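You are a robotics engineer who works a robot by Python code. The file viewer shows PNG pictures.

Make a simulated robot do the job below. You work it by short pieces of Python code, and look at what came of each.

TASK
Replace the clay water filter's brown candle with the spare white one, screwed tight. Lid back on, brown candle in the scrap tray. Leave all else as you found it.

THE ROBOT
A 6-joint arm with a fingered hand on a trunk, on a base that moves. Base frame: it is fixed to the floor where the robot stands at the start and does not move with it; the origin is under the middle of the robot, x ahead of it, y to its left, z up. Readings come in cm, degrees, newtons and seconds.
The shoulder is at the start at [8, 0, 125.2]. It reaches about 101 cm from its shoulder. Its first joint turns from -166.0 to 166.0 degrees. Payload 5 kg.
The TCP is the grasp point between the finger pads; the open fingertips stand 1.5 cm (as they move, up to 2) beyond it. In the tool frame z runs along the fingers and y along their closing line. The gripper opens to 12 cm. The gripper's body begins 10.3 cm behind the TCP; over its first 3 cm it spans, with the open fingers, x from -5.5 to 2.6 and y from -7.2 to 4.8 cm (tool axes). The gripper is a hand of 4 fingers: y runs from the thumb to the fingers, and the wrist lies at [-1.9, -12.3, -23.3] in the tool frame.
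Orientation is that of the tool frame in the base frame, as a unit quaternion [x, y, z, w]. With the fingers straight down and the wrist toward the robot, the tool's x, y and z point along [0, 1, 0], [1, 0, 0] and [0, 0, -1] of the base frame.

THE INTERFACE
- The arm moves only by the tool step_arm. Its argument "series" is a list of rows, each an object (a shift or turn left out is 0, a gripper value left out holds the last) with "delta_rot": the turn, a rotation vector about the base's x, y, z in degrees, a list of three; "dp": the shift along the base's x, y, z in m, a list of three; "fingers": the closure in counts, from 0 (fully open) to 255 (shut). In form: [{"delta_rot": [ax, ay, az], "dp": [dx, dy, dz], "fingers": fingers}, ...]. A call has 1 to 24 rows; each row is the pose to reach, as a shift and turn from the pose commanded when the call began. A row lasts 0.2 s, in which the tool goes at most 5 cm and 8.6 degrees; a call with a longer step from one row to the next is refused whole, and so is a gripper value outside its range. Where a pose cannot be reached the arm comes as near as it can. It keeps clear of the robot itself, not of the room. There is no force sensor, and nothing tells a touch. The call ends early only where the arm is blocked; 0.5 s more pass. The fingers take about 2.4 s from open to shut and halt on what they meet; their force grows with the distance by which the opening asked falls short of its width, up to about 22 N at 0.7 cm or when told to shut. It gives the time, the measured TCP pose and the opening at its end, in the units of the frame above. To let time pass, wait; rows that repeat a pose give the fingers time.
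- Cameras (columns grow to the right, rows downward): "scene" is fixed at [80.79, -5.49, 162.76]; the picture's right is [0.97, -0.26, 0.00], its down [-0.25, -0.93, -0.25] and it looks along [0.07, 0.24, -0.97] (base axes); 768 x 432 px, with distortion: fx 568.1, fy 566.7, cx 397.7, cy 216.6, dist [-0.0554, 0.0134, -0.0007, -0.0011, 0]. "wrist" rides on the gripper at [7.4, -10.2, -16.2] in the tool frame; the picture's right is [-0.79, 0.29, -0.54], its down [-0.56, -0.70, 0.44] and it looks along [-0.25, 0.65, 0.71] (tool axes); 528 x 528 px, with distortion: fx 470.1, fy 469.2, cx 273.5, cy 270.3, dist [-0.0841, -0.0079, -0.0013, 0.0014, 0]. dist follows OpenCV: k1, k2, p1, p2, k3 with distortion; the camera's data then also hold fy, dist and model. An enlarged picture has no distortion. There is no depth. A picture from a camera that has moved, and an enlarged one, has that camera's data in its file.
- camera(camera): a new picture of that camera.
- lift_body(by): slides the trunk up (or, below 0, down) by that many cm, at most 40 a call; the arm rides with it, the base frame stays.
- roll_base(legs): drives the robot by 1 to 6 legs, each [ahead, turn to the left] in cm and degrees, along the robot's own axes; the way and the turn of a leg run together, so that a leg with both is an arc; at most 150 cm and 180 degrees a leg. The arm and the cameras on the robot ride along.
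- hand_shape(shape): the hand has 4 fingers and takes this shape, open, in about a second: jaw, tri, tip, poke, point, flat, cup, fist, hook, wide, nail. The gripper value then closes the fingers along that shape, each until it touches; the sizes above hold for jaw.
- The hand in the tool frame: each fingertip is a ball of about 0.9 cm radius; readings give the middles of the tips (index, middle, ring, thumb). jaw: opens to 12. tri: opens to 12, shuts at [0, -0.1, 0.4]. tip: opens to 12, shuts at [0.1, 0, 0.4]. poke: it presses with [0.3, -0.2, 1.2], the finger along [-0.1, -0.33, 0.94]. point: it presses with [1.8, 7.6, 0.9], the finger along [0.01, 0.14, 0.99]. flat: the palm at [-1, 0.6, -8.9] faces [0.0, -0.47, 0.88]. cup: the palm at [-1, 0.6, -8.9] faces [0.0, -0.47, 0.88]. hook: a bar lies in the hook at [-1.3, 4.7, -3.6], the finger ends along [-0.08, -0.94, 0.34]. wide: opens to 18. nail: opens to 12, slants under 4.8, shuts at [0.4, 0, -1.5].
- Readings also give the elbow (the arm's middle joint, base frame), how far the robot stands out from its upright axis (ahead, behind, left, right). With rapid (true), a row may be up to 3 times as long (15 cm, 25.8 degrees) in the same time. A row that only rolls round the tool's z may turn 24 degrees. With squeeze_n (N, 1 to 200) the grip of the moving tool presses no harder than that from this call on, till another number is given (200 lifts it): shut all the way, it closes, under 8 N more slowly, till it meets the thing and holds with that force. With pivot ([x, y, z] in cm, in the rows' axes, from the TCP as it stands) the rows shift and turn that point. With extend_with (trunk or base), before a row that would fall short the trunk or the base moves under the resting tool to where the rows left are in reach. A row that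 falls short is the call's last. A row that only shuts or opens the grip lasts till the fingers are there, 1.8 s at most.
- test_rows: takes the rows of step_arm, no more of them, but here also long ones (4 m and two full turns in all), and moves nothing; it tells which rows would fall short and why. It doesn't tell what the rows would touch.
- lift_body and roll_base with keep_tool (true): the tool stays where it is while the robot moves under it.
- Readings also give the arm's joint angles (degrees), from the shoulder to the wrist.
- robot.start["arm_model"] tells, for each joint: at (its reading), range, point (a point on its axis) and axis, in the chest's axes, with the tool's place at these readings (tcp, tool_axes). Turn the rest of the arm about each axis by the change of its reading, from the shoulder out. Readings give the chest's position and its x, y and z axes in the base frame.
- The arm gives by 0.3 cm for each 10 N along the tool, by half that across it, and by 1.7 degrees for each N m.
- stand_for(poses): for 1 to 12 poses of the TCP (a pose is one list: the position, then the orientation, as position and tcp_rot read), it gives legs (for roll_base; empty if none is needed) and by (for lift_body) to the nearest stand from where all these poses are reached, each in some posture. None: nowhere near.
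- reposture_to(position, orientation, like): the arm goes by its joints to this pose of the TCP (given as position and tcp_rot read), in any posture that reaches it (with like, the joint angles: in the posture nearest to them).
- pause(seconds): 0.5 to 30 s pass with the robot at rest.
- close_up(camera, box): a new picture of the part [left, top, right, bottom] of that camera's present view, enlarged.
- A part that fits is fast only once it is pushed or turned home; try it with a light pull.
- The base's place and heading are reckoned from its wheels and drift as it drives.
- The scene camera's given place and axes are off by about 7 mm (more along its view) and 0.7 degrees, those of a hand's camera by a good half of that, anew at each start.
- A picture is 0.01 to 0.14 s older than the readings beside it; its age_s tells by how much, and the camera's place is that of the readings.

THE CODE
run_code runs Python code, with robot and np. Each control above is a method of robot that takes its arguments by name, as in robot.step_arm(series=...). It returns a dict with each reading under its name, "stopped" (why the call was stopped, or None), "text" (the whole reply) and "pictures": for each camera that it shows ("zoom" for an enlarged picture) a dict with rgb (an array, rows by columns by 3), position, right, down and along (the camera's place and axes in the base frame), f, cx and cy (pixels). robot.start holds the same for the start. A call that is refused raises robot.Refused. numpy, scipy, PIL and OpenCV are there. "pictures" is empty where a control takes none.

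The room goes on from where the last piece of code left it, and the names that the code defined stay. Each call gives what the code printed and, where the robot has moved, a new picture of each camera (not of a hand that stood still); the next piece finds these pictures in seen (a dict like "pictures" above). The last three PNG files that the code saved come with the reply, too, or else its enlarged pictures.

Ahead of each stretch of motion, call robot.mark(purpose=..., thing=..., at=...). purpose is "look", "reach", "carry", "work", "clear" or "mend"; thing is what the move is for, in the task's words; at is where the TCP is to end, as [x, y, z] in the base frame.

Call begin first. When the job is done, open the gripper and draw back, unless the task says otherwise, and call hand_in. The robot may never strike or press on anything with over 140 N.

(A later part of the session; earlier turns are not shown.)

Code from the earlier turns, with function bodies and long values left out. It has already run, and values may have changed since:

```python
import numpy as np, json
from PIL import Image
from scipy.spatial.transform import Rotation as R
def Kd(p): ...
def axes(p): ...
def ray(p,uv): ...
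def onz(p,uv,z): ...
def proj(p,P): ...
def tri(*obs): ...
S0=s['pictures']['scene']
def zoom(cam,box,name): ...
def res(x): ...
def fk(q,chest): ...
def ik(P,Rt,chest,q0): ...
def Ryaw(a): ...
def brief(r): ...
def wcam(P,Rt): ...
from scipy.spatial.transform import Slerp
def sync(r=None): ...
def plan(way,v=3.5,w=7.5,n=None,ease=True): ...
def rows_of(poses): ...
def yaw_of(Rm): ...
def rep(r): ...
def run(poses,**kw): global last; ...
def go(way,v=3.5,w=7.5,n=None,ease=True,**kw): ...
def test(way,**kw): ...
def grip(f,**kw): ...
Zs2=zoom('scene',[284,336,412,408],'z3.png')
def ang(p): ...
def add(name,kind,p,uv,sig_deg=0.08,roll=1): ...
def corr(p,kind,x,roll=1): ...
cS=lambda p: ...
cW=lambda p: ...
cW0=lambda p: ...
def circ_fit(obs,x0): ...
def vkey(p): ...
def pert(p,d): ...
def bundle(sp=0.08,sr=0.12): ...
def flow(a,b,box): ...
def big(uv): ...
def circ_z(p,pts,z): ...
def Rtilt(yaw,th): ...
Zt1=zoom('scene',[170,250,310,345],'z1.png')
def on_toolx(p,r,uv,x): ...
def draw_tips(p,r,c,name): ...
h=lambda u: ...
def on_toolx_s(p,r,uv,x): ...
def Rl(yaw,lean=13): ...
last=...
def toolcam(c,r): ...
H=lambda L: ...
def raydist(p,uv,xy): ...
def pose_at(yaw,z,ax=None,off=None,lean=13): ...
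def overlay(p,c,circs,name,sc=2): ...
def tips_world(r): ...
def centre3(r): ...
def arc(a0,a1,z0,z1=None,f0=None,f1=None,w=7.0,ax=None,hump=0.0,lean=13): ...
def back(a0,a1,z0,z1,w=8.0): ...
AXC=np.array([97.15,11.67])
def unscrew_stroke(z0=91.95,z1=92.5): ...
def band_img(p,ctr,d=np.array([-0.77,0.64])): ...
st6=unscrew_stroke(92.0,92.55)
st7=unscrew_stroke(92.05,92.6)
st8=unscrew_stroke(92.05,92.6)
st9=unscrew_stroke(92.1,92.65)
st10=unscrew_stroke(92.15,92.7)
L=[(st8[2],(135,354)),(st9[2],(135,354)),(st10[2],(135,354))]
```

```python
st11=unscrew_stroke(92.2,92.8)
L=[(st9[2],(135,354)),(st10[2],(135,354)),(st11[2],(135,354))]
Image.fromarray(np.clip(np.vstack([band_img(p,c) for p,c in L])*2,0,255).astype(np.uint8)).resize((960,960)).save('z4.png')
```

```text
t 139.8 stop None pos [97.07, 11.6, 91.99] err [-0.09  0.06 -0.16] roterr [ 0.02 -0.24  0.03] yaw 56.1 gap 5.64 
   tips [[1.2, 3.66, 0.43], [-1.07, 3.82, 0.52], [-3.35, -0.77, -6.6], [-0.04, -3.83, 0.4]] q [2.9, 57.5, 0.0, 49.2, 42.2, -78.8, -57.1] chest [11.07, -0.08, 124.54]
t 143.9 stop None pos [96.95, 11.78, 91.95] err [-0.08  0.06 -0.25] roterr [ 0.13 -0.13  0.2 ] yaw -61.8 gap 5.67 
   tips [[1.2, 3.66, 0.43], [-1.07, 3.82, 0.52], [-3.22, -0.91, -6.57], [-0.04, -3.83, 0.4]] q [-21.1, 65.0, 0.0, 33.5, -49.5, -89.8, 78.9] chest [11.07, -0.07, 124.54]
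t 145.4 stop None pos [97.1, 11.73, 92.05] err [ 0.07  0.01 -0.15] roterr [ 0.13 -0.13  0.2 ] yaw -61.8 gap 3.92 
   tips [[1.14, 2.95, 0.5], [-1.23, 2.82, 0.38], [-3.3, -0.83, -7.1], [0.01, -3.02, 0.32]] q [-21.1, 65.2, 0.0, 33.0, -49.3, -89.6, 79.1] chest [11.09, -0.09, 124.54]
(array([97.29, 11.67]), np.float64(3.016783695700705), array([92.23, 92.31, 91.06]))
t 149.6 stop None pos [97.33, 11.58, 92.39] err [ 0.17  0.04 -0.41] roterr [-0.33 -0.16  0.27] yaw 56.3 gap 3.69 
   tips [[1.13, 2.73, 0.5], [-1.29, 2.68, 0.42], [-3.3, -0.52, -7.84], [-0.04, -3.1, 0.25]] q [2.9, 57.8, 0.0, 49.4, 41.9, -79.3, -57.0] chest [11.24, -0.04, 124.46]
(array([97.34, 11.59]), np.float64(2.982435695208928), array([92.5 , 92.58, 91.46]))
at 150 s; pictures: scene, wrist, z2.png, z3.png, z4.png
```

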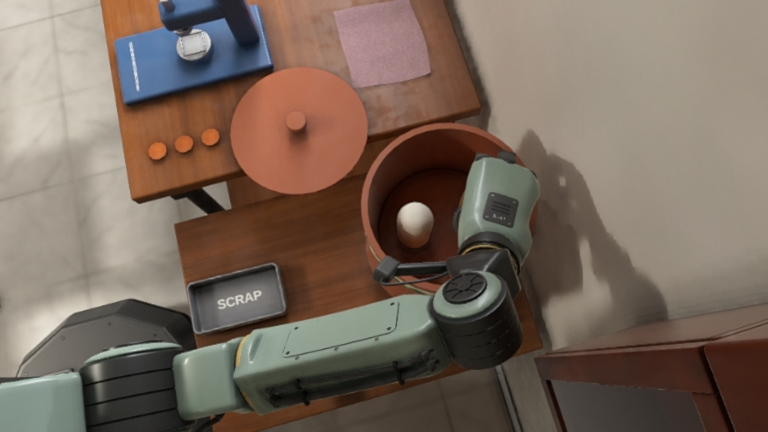

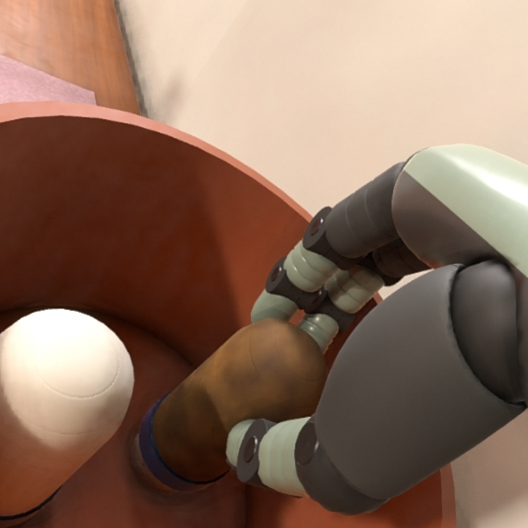

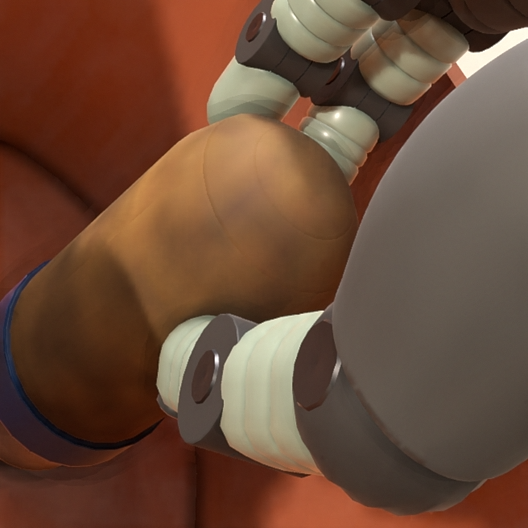

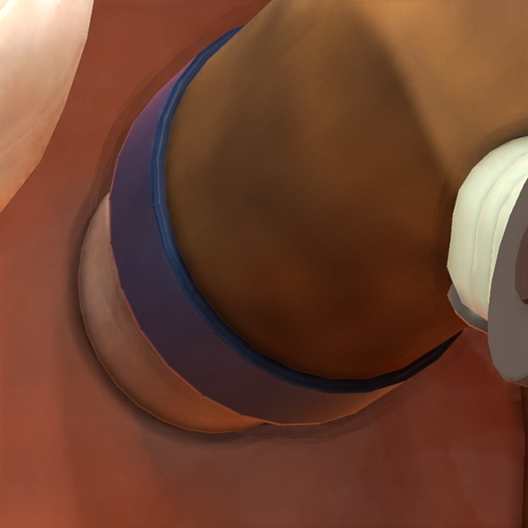

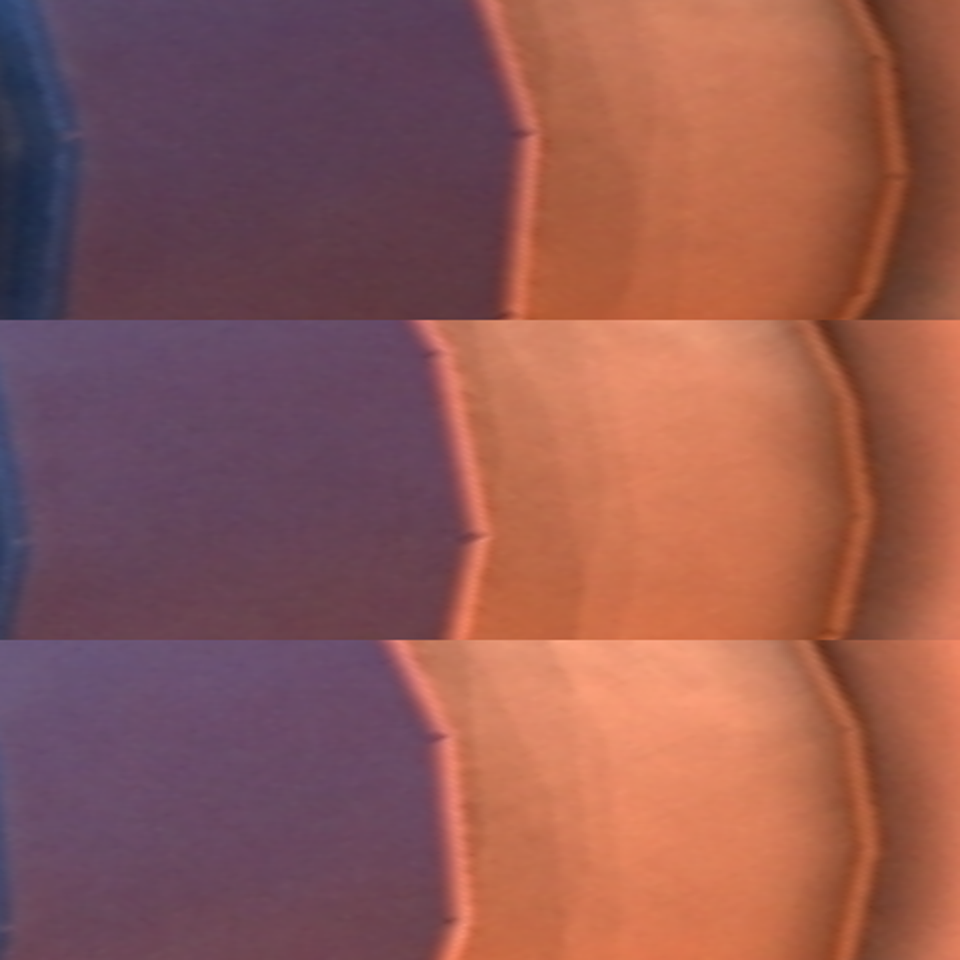

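```python
st12=unscrew_stroke(92.25,92.85)
L=[(st10[2],(135,354)),(st11[2],(135,354)),(st12[2],(135,354))]
Image.fromarray(np.clip(np.vstack([band_img(p,c) for p,c in L])*2,0,255).astype(np.uint8)).resize((960,960)).save('z4.png')
```

```text
t 151.1 stop None pos [97.14, 11.56, 92.04] err [-0.02  0.02 -0.11] roterr [-0.04  0.    0.19] yaw 56.2 gap 5.69 
   tips [[1.15, 3.71, 0.48], [-1.16, 3.81, 0.56], [-3.3, -0.77, -6.56], [0.05, -3.94, 0.41]] q [3.0, 57.7, 0.0, 48.8, 42.2, -79.0, -57.2] chest [11.11, -0.03, 124.55]
t 155.1 stop None pos [96.9, 11.79, 92.24] err [-0.13  0.07 -0.01] roterr [-0.22 -0.13 -0.04] yaw -62.0 gap 5.7 
   tips [[1.15, 3.71, 0.48], [-1.16, 3.81, 0.56], [-3.3, -0.77, -6.56], [0.05, -3.94, 0.41]] q [-21.1, 65.1, 0.0, 33.4, -49.7, -90.0, 79.1] chest [11.12, -0.02, 124.55]
t 156.8 stop None pos [96.9, 11.76, 92.22] err [-0.13  0.04 -0.03] roterr [-0.08 -0.21 -0.02] yaw -62.1 gap 3.88 
   tips [[1.25, 2.9, 0.49], [-1.09, 2.76, 0.43], [-3.37, -0.84, -7.3], [0.0, -3.09, 0.34]] q [-21.1, 65.0, 0.0, 33.6, -49.5, -90.0, 78.9] chest [11.12, -0.04, 124.55]
(array([97.17, 11.81]), np.float64(3.022344763010735), array([92.41, 92.43, 91.18]))
t 161.0 stop None pos [97.44, 11.43, 92.31] err [ 0.28 -0.11 -0.54] roterr [-0.25 -0.3   0.26] yaw 56.3 gap 3.69 
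   tips [[1.17, 2.81, 0.49], [-1.17, 2.56, 0.38], [-3.4, -0.42, -7.76], [0.0, -3.09, 0.34]] q [2.9, 57.8, 0.0, 49.4, 41.9, -79.2, -56.9] chest [11.45, 0.08, 124.53]
(array([97.19, 11.61]), np.float64(2.9639945051031322), array([92.45, 92.52, 91.29]))
at 161 s; pictures: scene, wrist, z2.png, z3.png, z4.png
```

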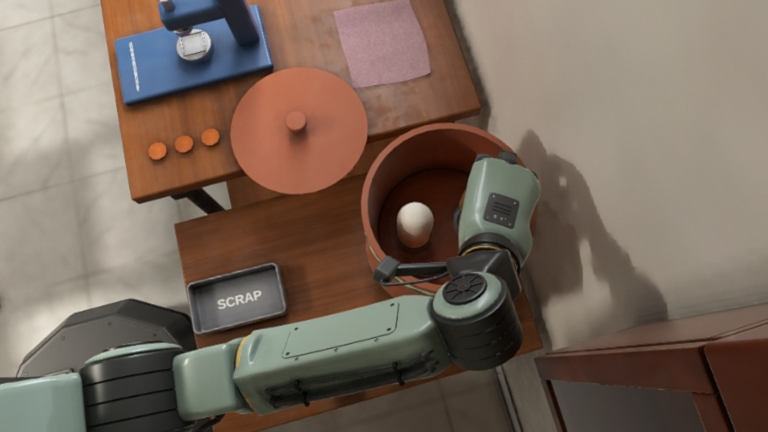

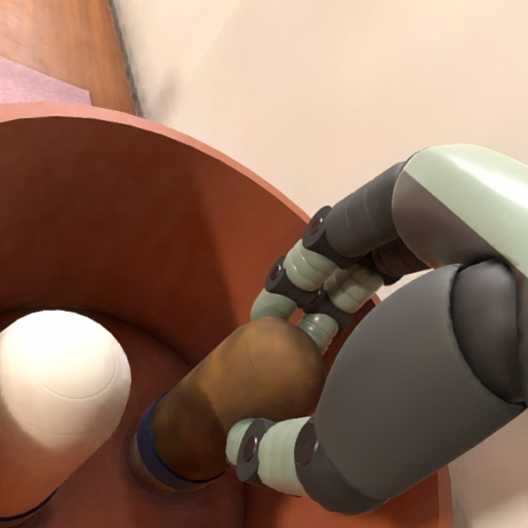

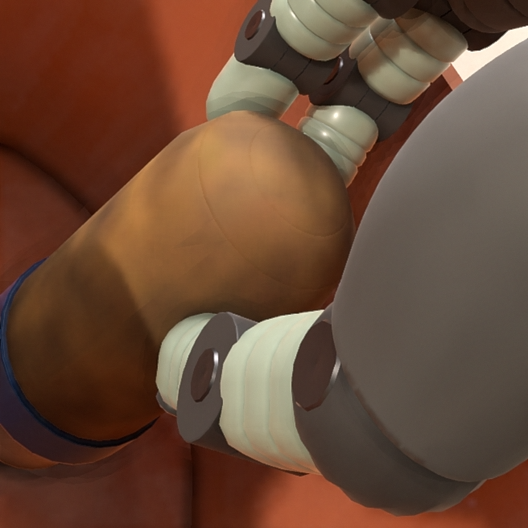

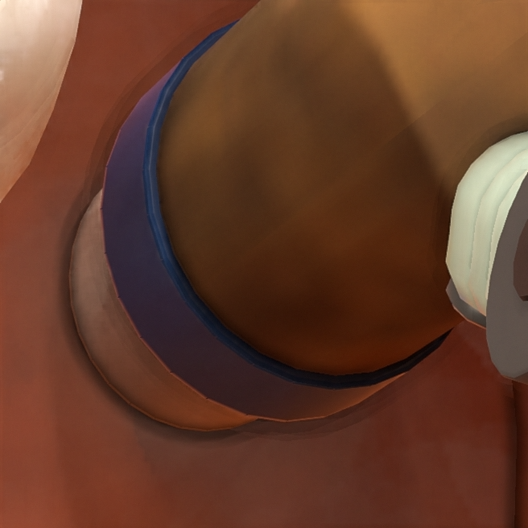

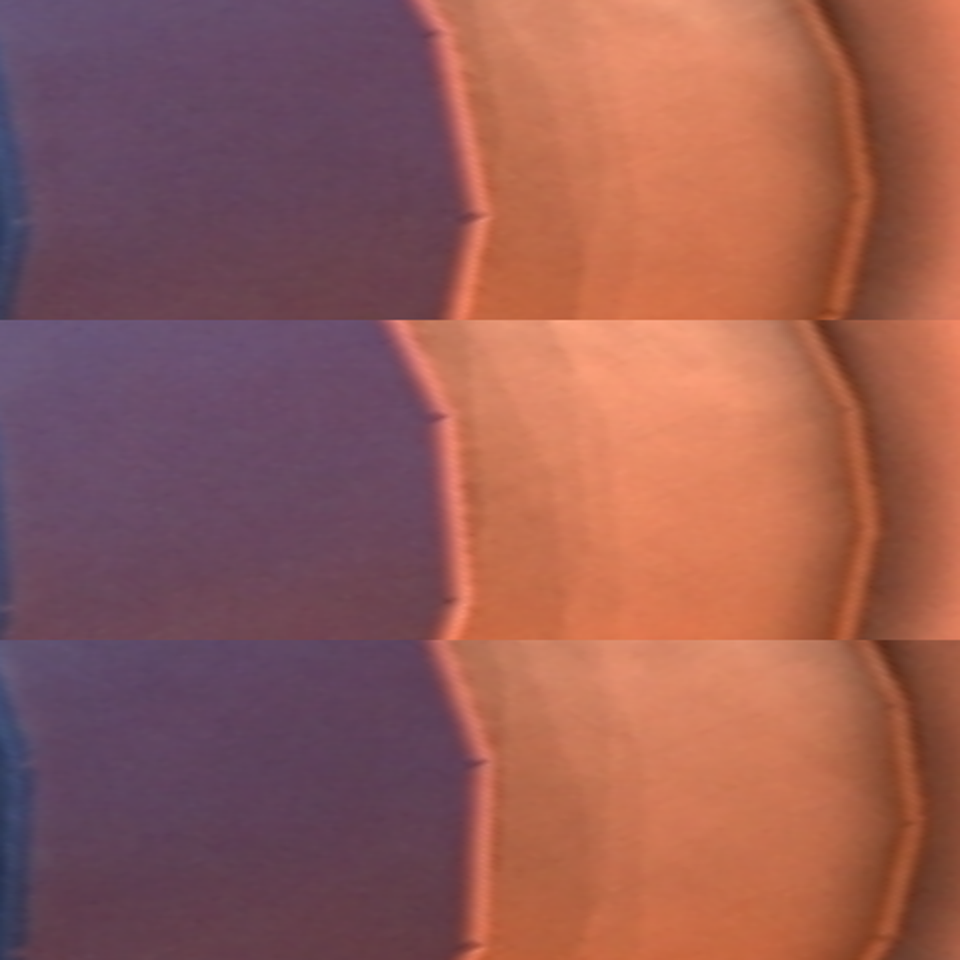

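```python
st13=unscrew_stroke(92.3,92.9)
L=[(st11[2],(135,354)),(st12[2],(135,354)),(st13[2],(135,354))]
Image.fromarray(np.clip(np.vstack([band_img(p,c) for p,c in L])*2,0,255).astype(np.uint8)).resize((960,960)).save('z4.png')
```

```text
t 162.6 stop None pos [97.13, 11.57, 92.15] err [-0.03  0.03  0.  ] roterr [-0.06 -0.1   0.04] yaw 56.1 gap 5.68 
   tips [[1.23, 3.75, 0.51], [-1.08, 3.81, 0.47], [-3.26, -0.8, -6.58], [0.01, -3.86, 0.4]] q [2.9, 57.6, 0.0, 49.2, 42.0, -79.0, -56.9] chest [10.98, 0.03, 124.5]
t 166.7 stop None pos [96.89, 11.79, 92.1] err [-0.14  0.07 -0.2 ] roterr [-0.   -0.08 -0.03] yaw -62.0 gap 5.68 
   tips [[1.23, 3.75, 0.51], [-1.08, 3.81, 0.47], [-3.37, -0.84, -6.43], [0.01, -3.86, 0.4]] q [-21.2, 65.6, 0.0, 32.3, -49.6, -89.6, 79.5] chest [10.98, 0.04, 124.5]
t 168.2 stop None pos [96.91, 11.74, 92.08] err [-0.12  0.02 -0.22] roterr [ 0.14 -0.16 -0.02] yaw -62.1 gap 3.89 
   tips [[1.2, 2.91, 0.4], [-1.1, 2.9, 0.41], [-3.31, -0.86, -7.17], [-0.02, -2.99, 0.27]] q [-21.1, 65.6, 0.0, 32.4, -49.4, -89.6, 79.4] chest [11.0, 0.01, 124.5]
(array([97.03, 11.64]), np.float64(3.00257134060777), array([92.35, 92.33, 91.15]))
t 172.5 stop None pos [97.16, 11.44, 92.68] err [-0.   -0.1  -0.22] roterr [-0.13 -0.33  0.12] yaw 56.2 gap 3.75 
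   tips [[1.14, 2.8, 0.5], [-1.11, 2.7, 0.43], [-3.38, -0.51, -7.76], [-0.02, -3.12, 0.42]] q [2.9, 57.6, 0.0, 50.0, 42.0, -79.5, -56.5] chest [11.01, 0.03, 124.5]
(array([97.05, 11.55]), np.float64(2.979047283546109), array([92.82, 92.88, 91.57]))
at 172 s; pictures: scene, wrist, z2.png, z3.png, z4.png
```

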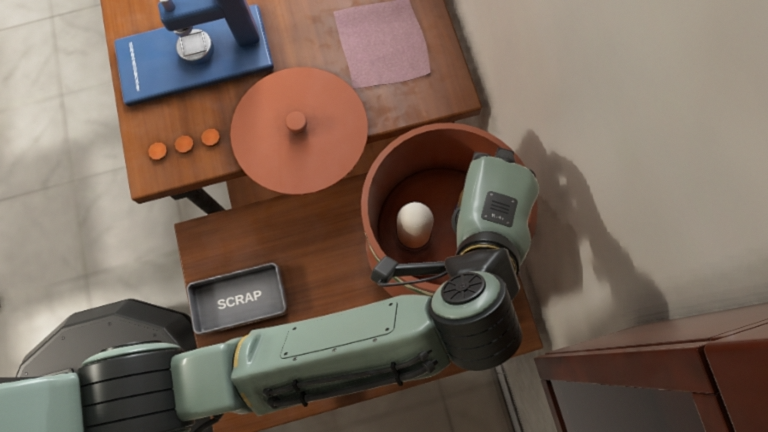

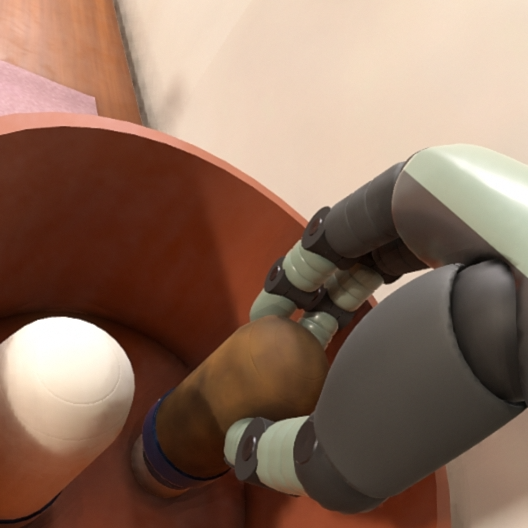

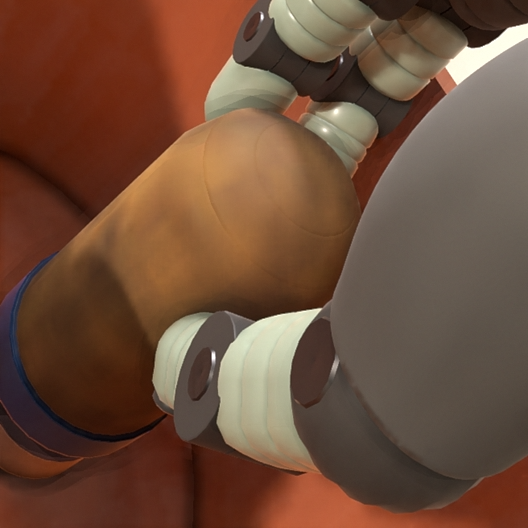

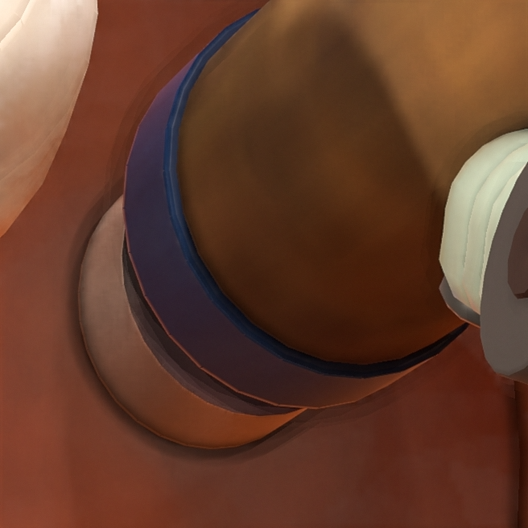

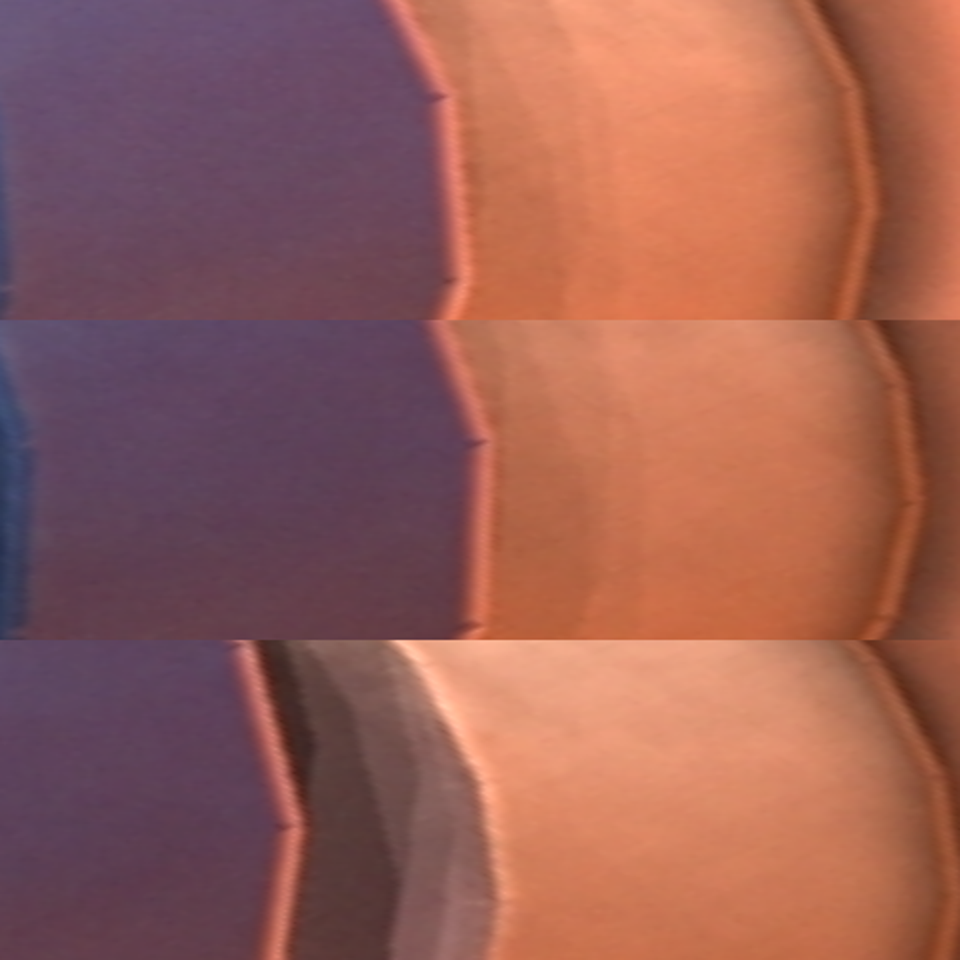

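```python
Wfree=seen['wrist'];rfree=last
def Rlay(psi,th,az=0): return R.from_euler('z',az,degrees=True).as_matrix()@R.from_euler('y',-th,degrees=True).as_matrix()@Rl(psi)
for cx in (11.1,-5,-9,-14):
  for cz in (124.5,):
    for psi,th in ((90,72),(75,68),(60,65),(50,62),(-90,68),(-70,65)):
        ch=np.array([cx,0.0,cz]);q=np.array([0,40,0,70,40,-80,-50.]) if psi>0 else np.array([-10,40,0,70,0,-80,0.])
        R0_=Rl(56);R1_=Rlay(psi,th);sl=Slerp([0,1],R.from_matrix(np.array([R0_,R1_])))
        for t in np.linspace(0,1,14):
            P=(1-t)*np.array([86+cx,11.6,108])+t*np.array([54.5,12,72])
            q,e=ik(P,sl(t).as_matrix(),ch,q)
        print(cx,cz,psi,th,q.round(0),round(e,2),'elbow',fk(q,ch)[2][3],'wrist',fk(q,ch)[2][5])
```

```text
11.1 124.5 90 72 [  17.  -28.    0.  113.   80.  -68. -167.] 0.0 elbow [ 4.08  4.6  86.75] wrist [36.14 -5.23 80.01]
11.1 124.5 75 68 [  18.  -28.    0.  108.   91.  -65. -163.] 0.0 elbow [ 3.86  4.9  86.88] wrist [35.05 -5.14 77.07]
11.1 124.5 60 65 [  15.  -30.    0.  104.  105.  -60. -163.] 0.0 elbow [ 2.97  4.35 87.18] wrist [33.51 -3.89 74.14]
11.1 124.5 50 62 [  10.  -31.    0.  102.  116.  -53. -163.] 0.0 elbow [ 1.98  3.14 87.5 ] wrist [32.4  -2.45 72.9 ]
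11.1 124.5 -90 68 [ -61.   -6.    0.   92.  -74. -111.  172.] 0.11 elbow [18.96 -0.26 83.62] wrist [35.31 29.21 77.77]
11.1 124.5 -70 65 [ -63.   -8.    0.   87.  -84. -108.  161.] 0.0 elbow [18.31 -1.54 83.65] wrist [33.17 27.52 73.43]
-5 124.5 90 72 [   9.   -6.    0.   97.   77.  -61. -159.] 0.0 elbow [ 2.54  0.07 83.62] wrist [36.14 -5.23 80.01]
-5 124.5 75 68 [   9.   -7.    0.   92.   89.  -57. -157.] 0.0 elbow [ 1.9   0.17 83.63] wrist [35.05 -5.14 77.07]
-5 124.5 60 65 [   7.   -8.    0.   89.  104.  -51. -158.] 0.0 elbow [ 0.92  0.26 83.67] wrist [33.51 -3.89 74.14]
-5 124.5 50 62 [   5.  -10.    0.   88.  114.  -45. -158.] 0.0 elbow [ 0.06  0.24 83.72] wrist [32.4  -2.45 72.9 ]
-5 124.5 -90 68 [-42.   9.   0.  75. -76. -93. 169.] 0.0 elbow [10.5   6.79 84.89] wrist [35.29 29.23 77.67]
-5 124.5 -70 65 [-42.   7.   0.  71. -88. -88. 161.] 0.0 elbow [ 9.26  5.71 84.51] wrist [33.17 27.52 73.43]
-9 124.5 90 72 [   8.   -1.    0.   91.   77.  -60. -159.] 0.0 elbow [ 2.48 -0.49 83.77] wrist [36.14 -5.23 80.01]
-9 124.5 75 68 [   8.   -1.    0.   87.   89.  -56. -157.] 0.0 elbow [ 1.83 -0.41 83.72] wrist [35.05 -5.14 77.07]
-9 124.5 60 65 [   6.   -3.    0.   83.  104.  -50. -158.] 0.0 elbow [ 0.86 -0.21 83.66] wrist [33.51 -3.89 74.14]
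-9 124.5 50 62 [   4.   -4.    0.   82.  114.  -45. -158.] 0.0 elbow [ 0.01 -0.08 83.63] wrist [32.4  -2.45 72.9 ]
-9 124.5 -90 68 [-39.  14.   0.  69. -76. -89. 170.] 0.0 elbow [ 9.43  8.4  85.87] wrist [35.29 29.23 77.67]
-9 124.5 -70 65 [-39.  11.   0.  65. -89. -85. 162.] 0.0 elbow [ 8.21  7.41 85.37] wrist [33.17 27.52 73.43]
-14 124.5 90 72 [   7.    7.    0.   82.   77.  -59. -160.] 0.0 elbow [ 2.49 -1.06 84.53] wrist [36.14 -5.23 80.01]
-14 124.5 75 68 [   7.    6.    0.   78.   90.  -55. -159.] 0.0 elbow [ 1.9  -0.99 84.4 ] wrist [35.05 -5.14 77.07]
-14 124.5 60 65 [   6.    4.    0.   75.  105.  -49. -160.] 0.0 elbow [ 0.98 -0.69 84.22] wrist [33.51 -3.89 74.14]
-14 124.5 50 62 [   4.    3.    0.   74.  115.  -45. -160.] 0.0 elbow [ 0.14 -0.39 84.08] wrist [32.4  -2.45 72.9 ]
-14 124.5 -90 68 [-35.  20.   0.  59. -77. -85. 172.] 0.14 elbow [ 8.51 10.26 87.69] wrist [35.26 29.16 77.82]
-14 124.5 -70 65 [-35.  18.   0.  55. -91. -81. 165.] 0.0 elbow [ 7.52  9.5  87.11] wrist [33.17 27.52 73.43]
at 172 s; pictures: none, as the robot has not moved
```

```python
for dx in (0,12,20):
    print('--- back by',dx)
    test([pose_at(56,108,ax=AXC),([62+dx,12,92],Rlay(75,35)),([54.5+dx,12,72],Rlay(90,72))],v=4)
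robot.mark(purpose='carry',thing='brown candle',at=[54.5,12,72])
r=go([pose_at(56,95,ax=AXC)+(255,),pose_at(56,99,ax=AXC)+(255,),pose_at(54,108,ax=AXC+np.array([-0.8,0]))+(255,)],v=2.0)
Zs_=zoom('wrist',[40,330,238,528],'z1.png')
```

```text
--- back by 0
21 rows
would fall short: row 17, 18, 19, 20, 21 (row 17: the arm would meet the robot's body; short by 0.7 cm and 1.0 degrees; the last pose is in reach with the trunk moved by 20.0 cm; with extend_with the robot looks for a place from which the rows are in reach)
fingertips at the last pose, as now bent (base frame): [[53.9, 14.8, 70.8], [54.6, 14.7, 73.0], [48.4, 9.7, 77.5], [55.5, 9.1, 71.6]]
--- back by 12
19 rows
every row is in reach
fingertips at the last pose, as now bent (base frame): [[65.9, 14.8, 70.8], [66.6, 14.7, 73.0], [60.4, 9.7, 77.5], [67.5, 9.1, 71.6]]
--- back by 20
17 rows
every row is in reach
fingertips at the last pose, as now bent (base frame): [[73.9, 14.8, 70.8], [74.6, 14.7, 73.0], [68.4, 9.7, 77.5], [75.5, 9.1, 71.6]]
t 174.8 stop None pos [96.35, 11.55, 108.01] err [-0.01  0.01  0.01] roterr [-0.02 -0.14  0.25] yaw 54.3 gap 3.85 
   tips [[1.14, 2.8, 0.5], [-1.12, 2.83, 0.29], [-3.38, -0.51, -7.76], [0.03, -3.2, 0.34]] q [2.7, 66.1, 0.0, 58.9, 40.1, -91.6, -43.7] chest [11.0, 0.03, 124.5]
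at 175 s; pictures: scene, wrist, z1.png
```

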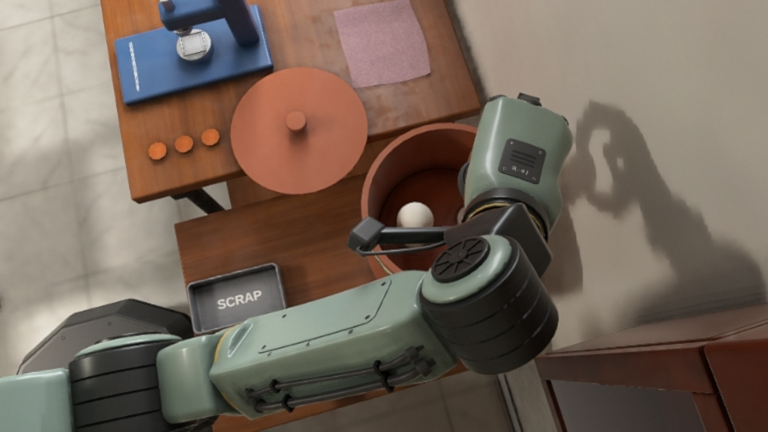

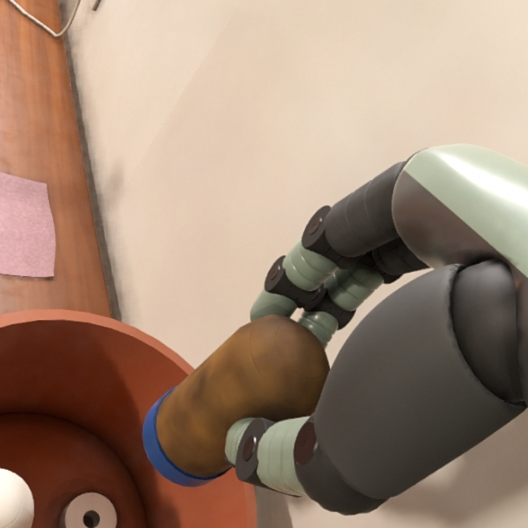

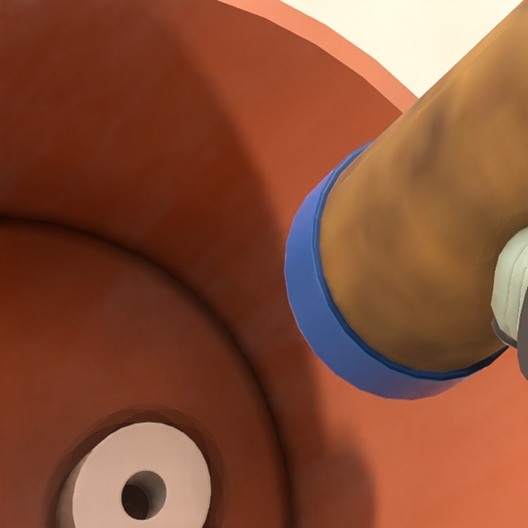

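```python
W20=seen['wrist'];r20=last
Zsock0=zoom('wrist',[45,440,133,528],'z0.png')
print('socket',[circ_z(cW(Zs_),[(121,495),(128,477),(145,470),(161,477),(167,495),(160,513),(143,520),(127,513)],z) for z in (83.3,83.5)])
r=robot.roll_base(legs=[[-15,0]]);last=r
print(r['text'])
sync(r)
way=[([72.5,11.7,104.5],Rlay(62,12)),([60.5,12,90],Rlay(80,46)),([54.3,12,77],Rlay(90,72))]
test(way,v=3.2,w=6.5)
```

```text
socket [(array([97.35, 11.71,  0.67]), np.float64(0.03130021648805392)), (array([97.27, 11.68,  0.67]), np.float64(0.031135370128980377))]
time_s: 176.6
position: [81.32, 11.51, 108.14]
tcp_rot: [0.306, 0.945, 0.108, 0.037]
finger_gap: 3.85
shape: tri
fingertips: [[1.14, 2.8, 0.5], [-1.05, 2.71, 0.45], [-3.38, -0.51, -7.76], [0.03, -3.2, 0.34]]
joint angles: [2.8, 66.1, 0.0, 58.9, 40.1, -91.6, -43.6]
elbow: [42.99, -2.14, 111.27]
trunk travel left (down, up): [-52.5, 31.5]
robot x, y, heading: [-3.63, 0.26, -0.5]
stands out: [90.6, 29.6, 33.8, 33.8]
chest position: [-3.97, 0.01, 124.52]
chest axes: [[1.0, -0.0052, 0.001], [0.0052, 1.0, 0.0], [-0.001, 0.0, 1.0]]
16 rows
every row is in reach
fingertips at the last pose, as now bent (base frame): [[53.9, 14.8, 75.8], [54.6, 14.7, 78.0], [48.4, 9.7, 82.4], [55.4, 9.0, 76.6]]
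at 177 s; pictures: scene, wrist, z0.png
```

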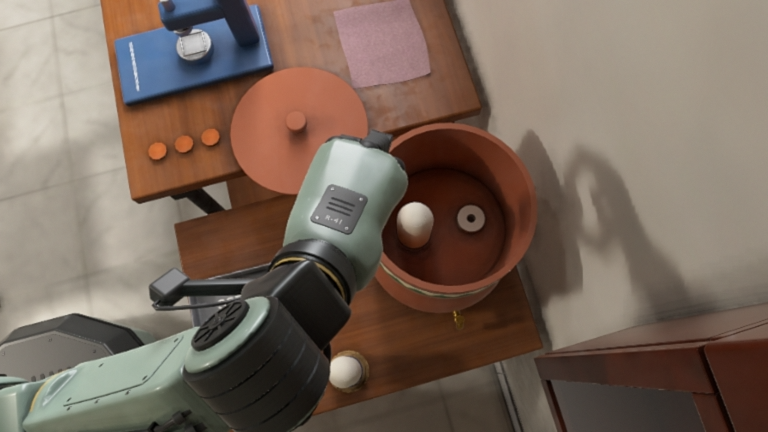

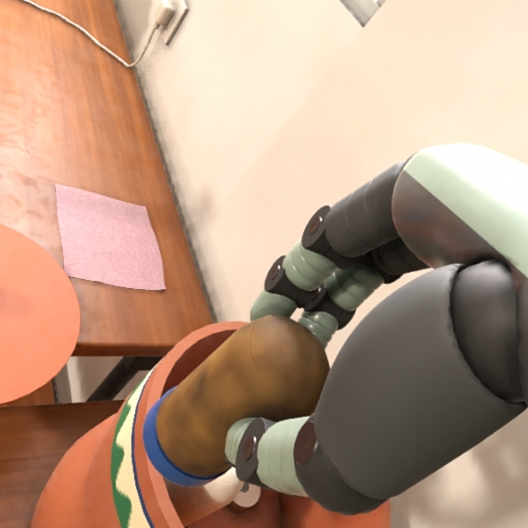

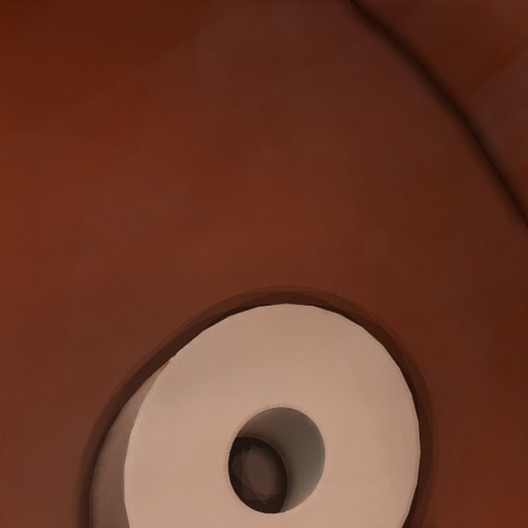

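```python
W21=seen['wrist'];r21=last
Zsock=zoom('scene',[408,182,536,254],'z0.png')
r=go(way,v=3.2,w=6.5)
Zt3=zoom('scene',[150,235,330,355],'z1.png')
```

```text
t 180.3 stop None pos [54.49, 12.13, 76.8] err [ 0.19  0.13 -0.2 ] roterr [-0.33  0.56 -0.11] yaw 102.2 gap 3.85 
   tips [[1.14, 2.8, 0.5], [-1.05, 2.71, 0.45], [-3.38, -0.51, -7.76], [0.1, -3.17, 0.29]] q [8.9, -8.0, 0.0, 106.9, 71.9, -63.7, -149.6] chest [-3.9, 0.01, 124.6]
at 180 s; pictures: scene, wrist, z0.png, z1.png
```

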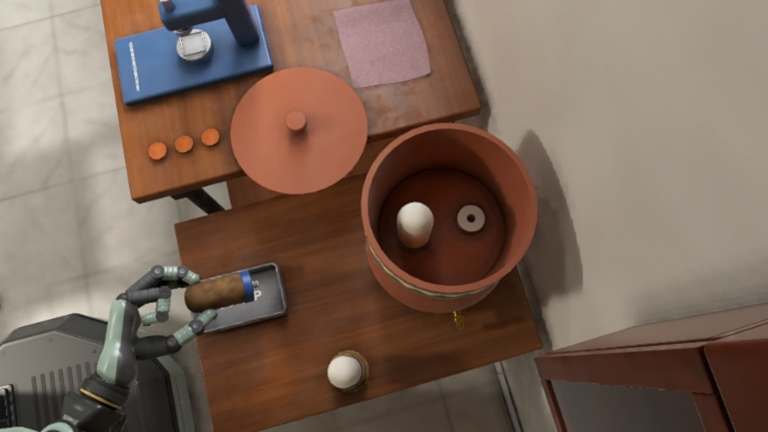

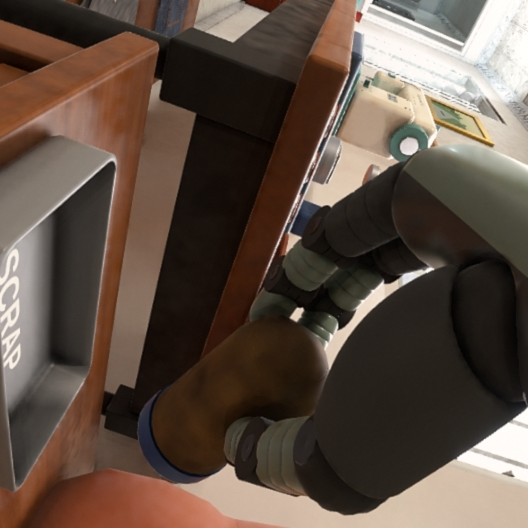

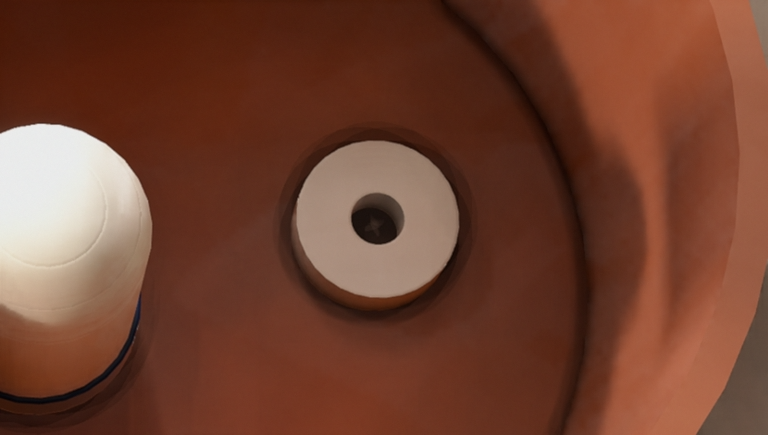

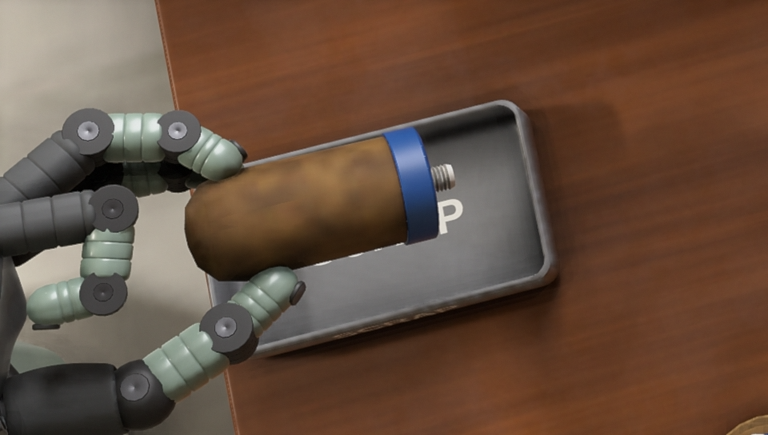

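```python
W22=seen['wrist'];r22=last
print('NL',tri((cS(Zt1),(150,160)),(cW(W22),(114,158))))
print('FL',tri((cS(Zt1),(548,64)),(cW(W22),(90,371))))
print('FR',tri((cS(Zt1),(594,279)),(cW(W22),(16,489))))
print('table corner',tri((cS(S0),(175,224)),(cW(W22),(158,43))))
Rt=R.from_quat(last['tcp_rot']).as_matrix();a=Rt@np.array([0,-0.225,0.974]);print('axis',a)
C0=np.array(last['position'])+Rt@np.array([0.08,0.1,0])
for d in (-2.2,-2,0,7,8,8.3,9.5,10): print(d,C0+a*d,proj(cS(Zt3),C0+a*d)[0])
for z in (68.5,69):
    print(z,[onz(cS(Zt1),uv,z)[:2] for uv in ((160,280),(570,170),(350,120),(390,322))])
print(tips_world(last),proj(cS(Zt3),tips_world(last)))
```

```text
NL (array([50.27, 16.64, 67.  ]), [0.09, 0.09])
FL (array([65.51, 16.34, 67.07]), [0.01, 0.01])
FR (array([65.44,  7.98, 66.93]), [0.06, 0.06])
table corner (array([48.75, 29.12, 63.87]), [0.01, 0.01])
axis [ 0.95 -0.   -0.32]
-2.2 [52.36 12.24 77.43] [179.98 233.61]
-2 [52.55 12.23 77.37] [184.96 232.62]
0 [54.44 12.23 76.73] [234.33 222.84]
7 [61.08 12.2  74.5 ] [400.66 189.87]
8 [62.02 12.2  74.19] [423.64 185.31]
8.3 [62.31 12.2  74.09] [430.49 183.95]
9.5 [63.45 12.19 73.71] [457.75 178.55]
10 [63.92 12.19 73.55] [469.02 176.32]
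68.5 [array([50.28, 11.86]), array([65.71, 11.87]), array([58.16, 15.87]), array([58.16,  8.14])]
69 [array([50.44, 11.77]), array([65.79, 11.78]), array([58.28, 15.75]), array([58.28,  8.06])]
[[54.   14.97 75.75]
 [54.67 14.88 77.83]
 [48.5   9.93 82.39]
 [55.4   9.1  76.41]] [[221.01 167.41]
 [219.81 158.09]
 [ 47.06 301.27]
 [271.84 288.9 ]]
at 180 s; pictures: none, as the robot has not moved
```

```python
r=go([([54.9,12.0,73],Rlay(90,72.5)),([55.0,12.0,69.8],Rlay(90,73))],v=1.6)
Zt4=zoom('scene',[150,235,330,355],'z1.png')
```

```text
t 182.1 stop None pos [55.16, 11.98, 69.62] err [ 0.16 -0.02 -0.18] roterr [-0.07  0.02 -0.1 ] yaw 102.3 gap 3.81 
   tips [[1.14, 2.8, 0.5], [-1.05, 2.81, 0.43], [-3.38, -0.51, -7.76], [-0.13, -3.03, 0.31]] q [9.0, -6.4, 0.0, 92.4, 79.8, -60.3, -165.2] chest [-3.91, 0.02, 124.6]
at 182 s; pictures: scene, wrist, z1.png
```

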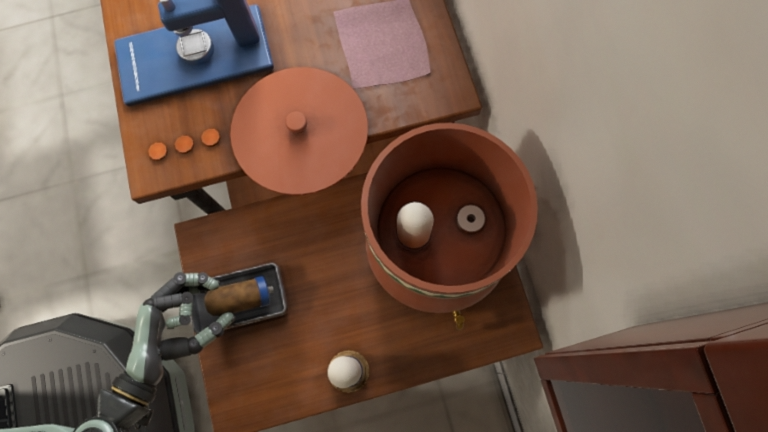

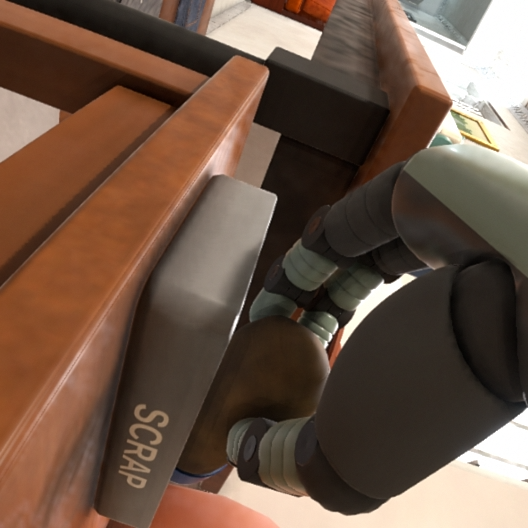

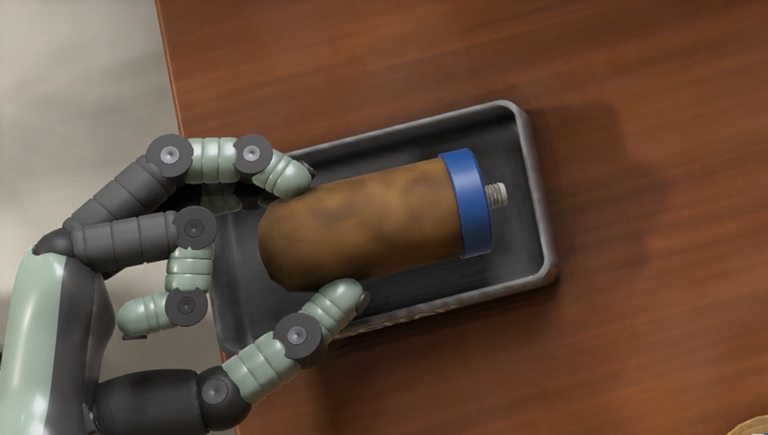

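```python
W23=seen['wrist'];r23=last
print('table corner',tri((cW(W22),(158,43)),(cW(W23),(268,68)),(cS(S0),(175,224))))
print('rim corner',tri((cW(W22),(114,158)),(cW(W23),(277,196)),(cS(Zt1),(150,160))))
def onx(p,uv,x):
    o,v=ray(p,uv);return o+v*(x-o[0])/v[0]
for x in (50.0,50.4): print(x,'tray foot',onx(cW(W23),(180,235),x),'rim',onx(cW(W23),(255,262),x-0.3))
Rt=R.from_quat(last['tcp_rot']).as_matrix();a=Rt@np.array([0,-0.225,0.974]);C0=np.array(last['position'])+Rt@np.array([0.08,0.1,0])
print('collar low edge z',(C0+8.2*a)[2]-2.52*np.hypot(a[0],a[1]))
```

```text
table corner (array([48.75, 29.1 , 63.91]), [0.04, 0.03, 0.01])
rim corner (array([50.25, 16.62, 67.06]), [0.13, 0.07, 0.07])
50.0 tray foot [50.   11.22 64.42] rim [49.7  10.92 67.08]
50.4 tray foot [50.4  11.75 64.34] rim [50.1  11.46 67.1 ]
collar low edge z 64.74224377055282
at 182 s; pictures: none, as the robot has not moved
```

```python
Pn=np.array([55.0,12.0,69.6])
r=run([(Pn,Rlay(90,73),200),(Pn,Rlay(90,73),165)])
robot.mark(purpose='clear',thing='brown candle',at=[54.5,11.5,77])
r=run([(Pn,Rlay(90,73),150),(Pn,Rlay(90,73),138),(Pn,Rlay(90,73),122)])
Zt5=zoom('scene',[150,235,330,355],'z1.png')
# spare candle from the scene picture
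ring1sp=[(402,200),(395,235),(372,260),(345,269),(325,267),(393,180)]
print([ (z,circ_z(cS(Zs2),ring1sp,z)[0]) for z in (74,75,76,77)])
hold=[(390,87),(450,100),(497,150),(511,210),(497,275),(450,322),(390,339),(330,325),(320,110)]
print([(z,circ_z(cS(Zs2),hold,z)[0]) for z in (64.2,64.7)])
colsp=[(375,119),(420,130),(455,160),(472,205),(465,250),(435,287),(395,306)]
print([(z,circ_z(cS(Zs2),colsp,z)[0]) for z in (66,67,68)])
```

```text
t 183.1 stop None pos [55.28, 11.79, 69.54] err [ 0.28 -0.21 -0.06] roterr [-0.05  0.01  0.06] yaw 102.5 gap 4.46 
   tips [[1.26, 3.05, 0.58], [-1.08, 3.03, 0.48], [-3.38, -0.51, -7.76], [-0.01, -3.32, 0.31]] q [9.0, -6.4, 0.0, 92.1, 79.9, -60.3, -165.6] chest [-3.91, 0.02, 124.6]
t 184.8 stop None pos [55.28, 11.79, 69.53] err [ 0.28 -0.21 -0.07] roterr [-0.05  0.01  0.06] yaw 102.5 gap 6.09 
   tips [[1.09, 3.98, 0.52], [-1.08, 4.03, 0.46], [-3.3, -0.82, -6.56], [-0.1, -4.11, 0.4]] q [9.0, -6.4, 0.0, 92.0, 79.9, -60.3, -165.6] chest [-3.92, 0.01, 124.6]
[(74, array([72.82, -4.12,  1.47])), (75, array([72.91, -4.14,  1.46])), (76, array([73.01, -4.15,  1.44])), (77, array([73.11, -4.17,  1.43]))]
[(64.2, array([73.14, -4.33,  3.48])), (64.7, array([73.18, -4.34,  3.47]))]
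[(66, array([73.03, -4.33,  2.53])), (67, array([73.12, -4.35,  2.51])), (68, array([73.2 , -4.36,  2.48]))]
at 185 s; pictures: scene, wrist, z1.png
```

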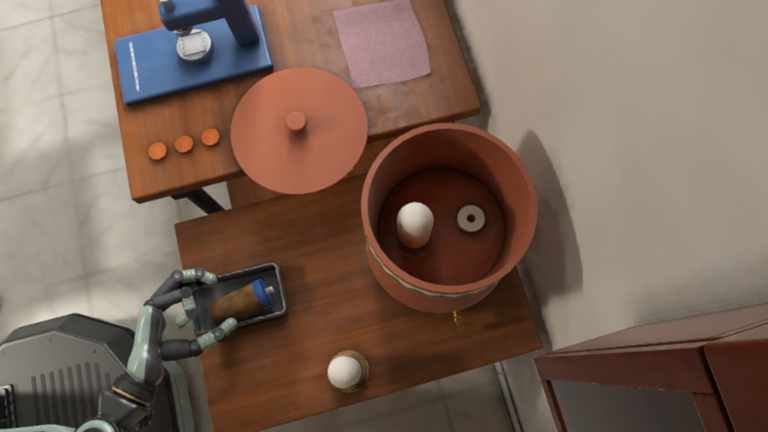

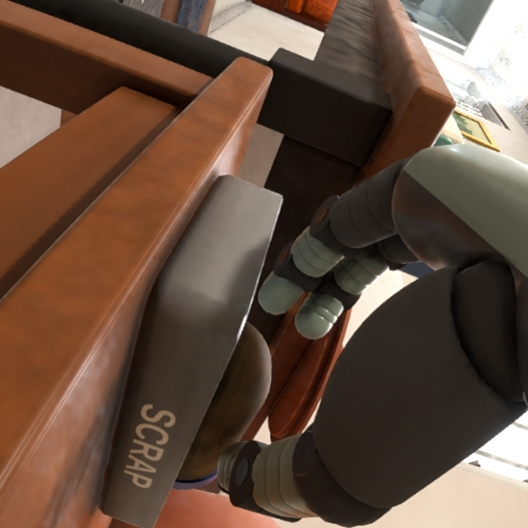

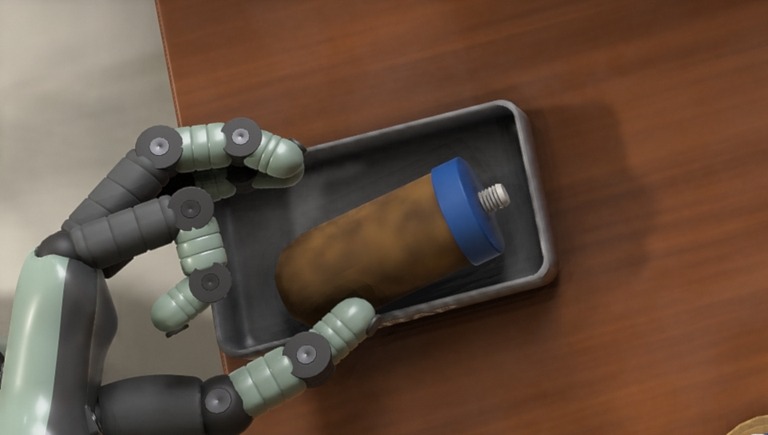

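```python
AXS=np.array([73.1,-4.3])
way=[([54.8,11.5,76.5],Rlay(88,68),122),([62,5,86],Rlay(70,34),122),pose_at(50,83,ax=AXS)+(122,)]
test(way,v=3.8)
robot.mark(purpose='reach',thing='spare white candle',at=[73.1,-4.3,74.2])
r=go(way,v=3.8)
Zw30=zoom('wrist',[80,338,270,528],'z0.png');Image.fromarray(Zw30['rgb']).resize((1056,1056),Image.LANCZOS).save('z1.png')
Zt6=zoom('scene',[150,235,330,355],'z2.png')
```

```text
15 rows
every row is in reach
fingertips at the last pose, as now bent (base frame): [[75.0, -0.7, 83.3], [76.7, -2.1, 83.3], [74.3, -8.3, 89.1], [70.8, -7.5, 81.5]]
t 188.4 stop None pos [73.3, -4.62, 82.88] err [ 0.2  -0.19 -0.12] roterr [0.13 0.15 0.13] yaw 50.1 gap 6.1 
   tips [[1.09, 3.98, 0.52], [-1.08, 4.03, 0.46], [-3.3, -0.82, -6.56], [-0.08, -4.1, 0.36]] q [17.5, 39.8, 0.0, 68.6, 45.4, -86.0, -61.6] chest [-3.93, -0.0, 124.6]
at 188 s; pictures: scene, wrist, z0.png, z1.png, z2.png
```

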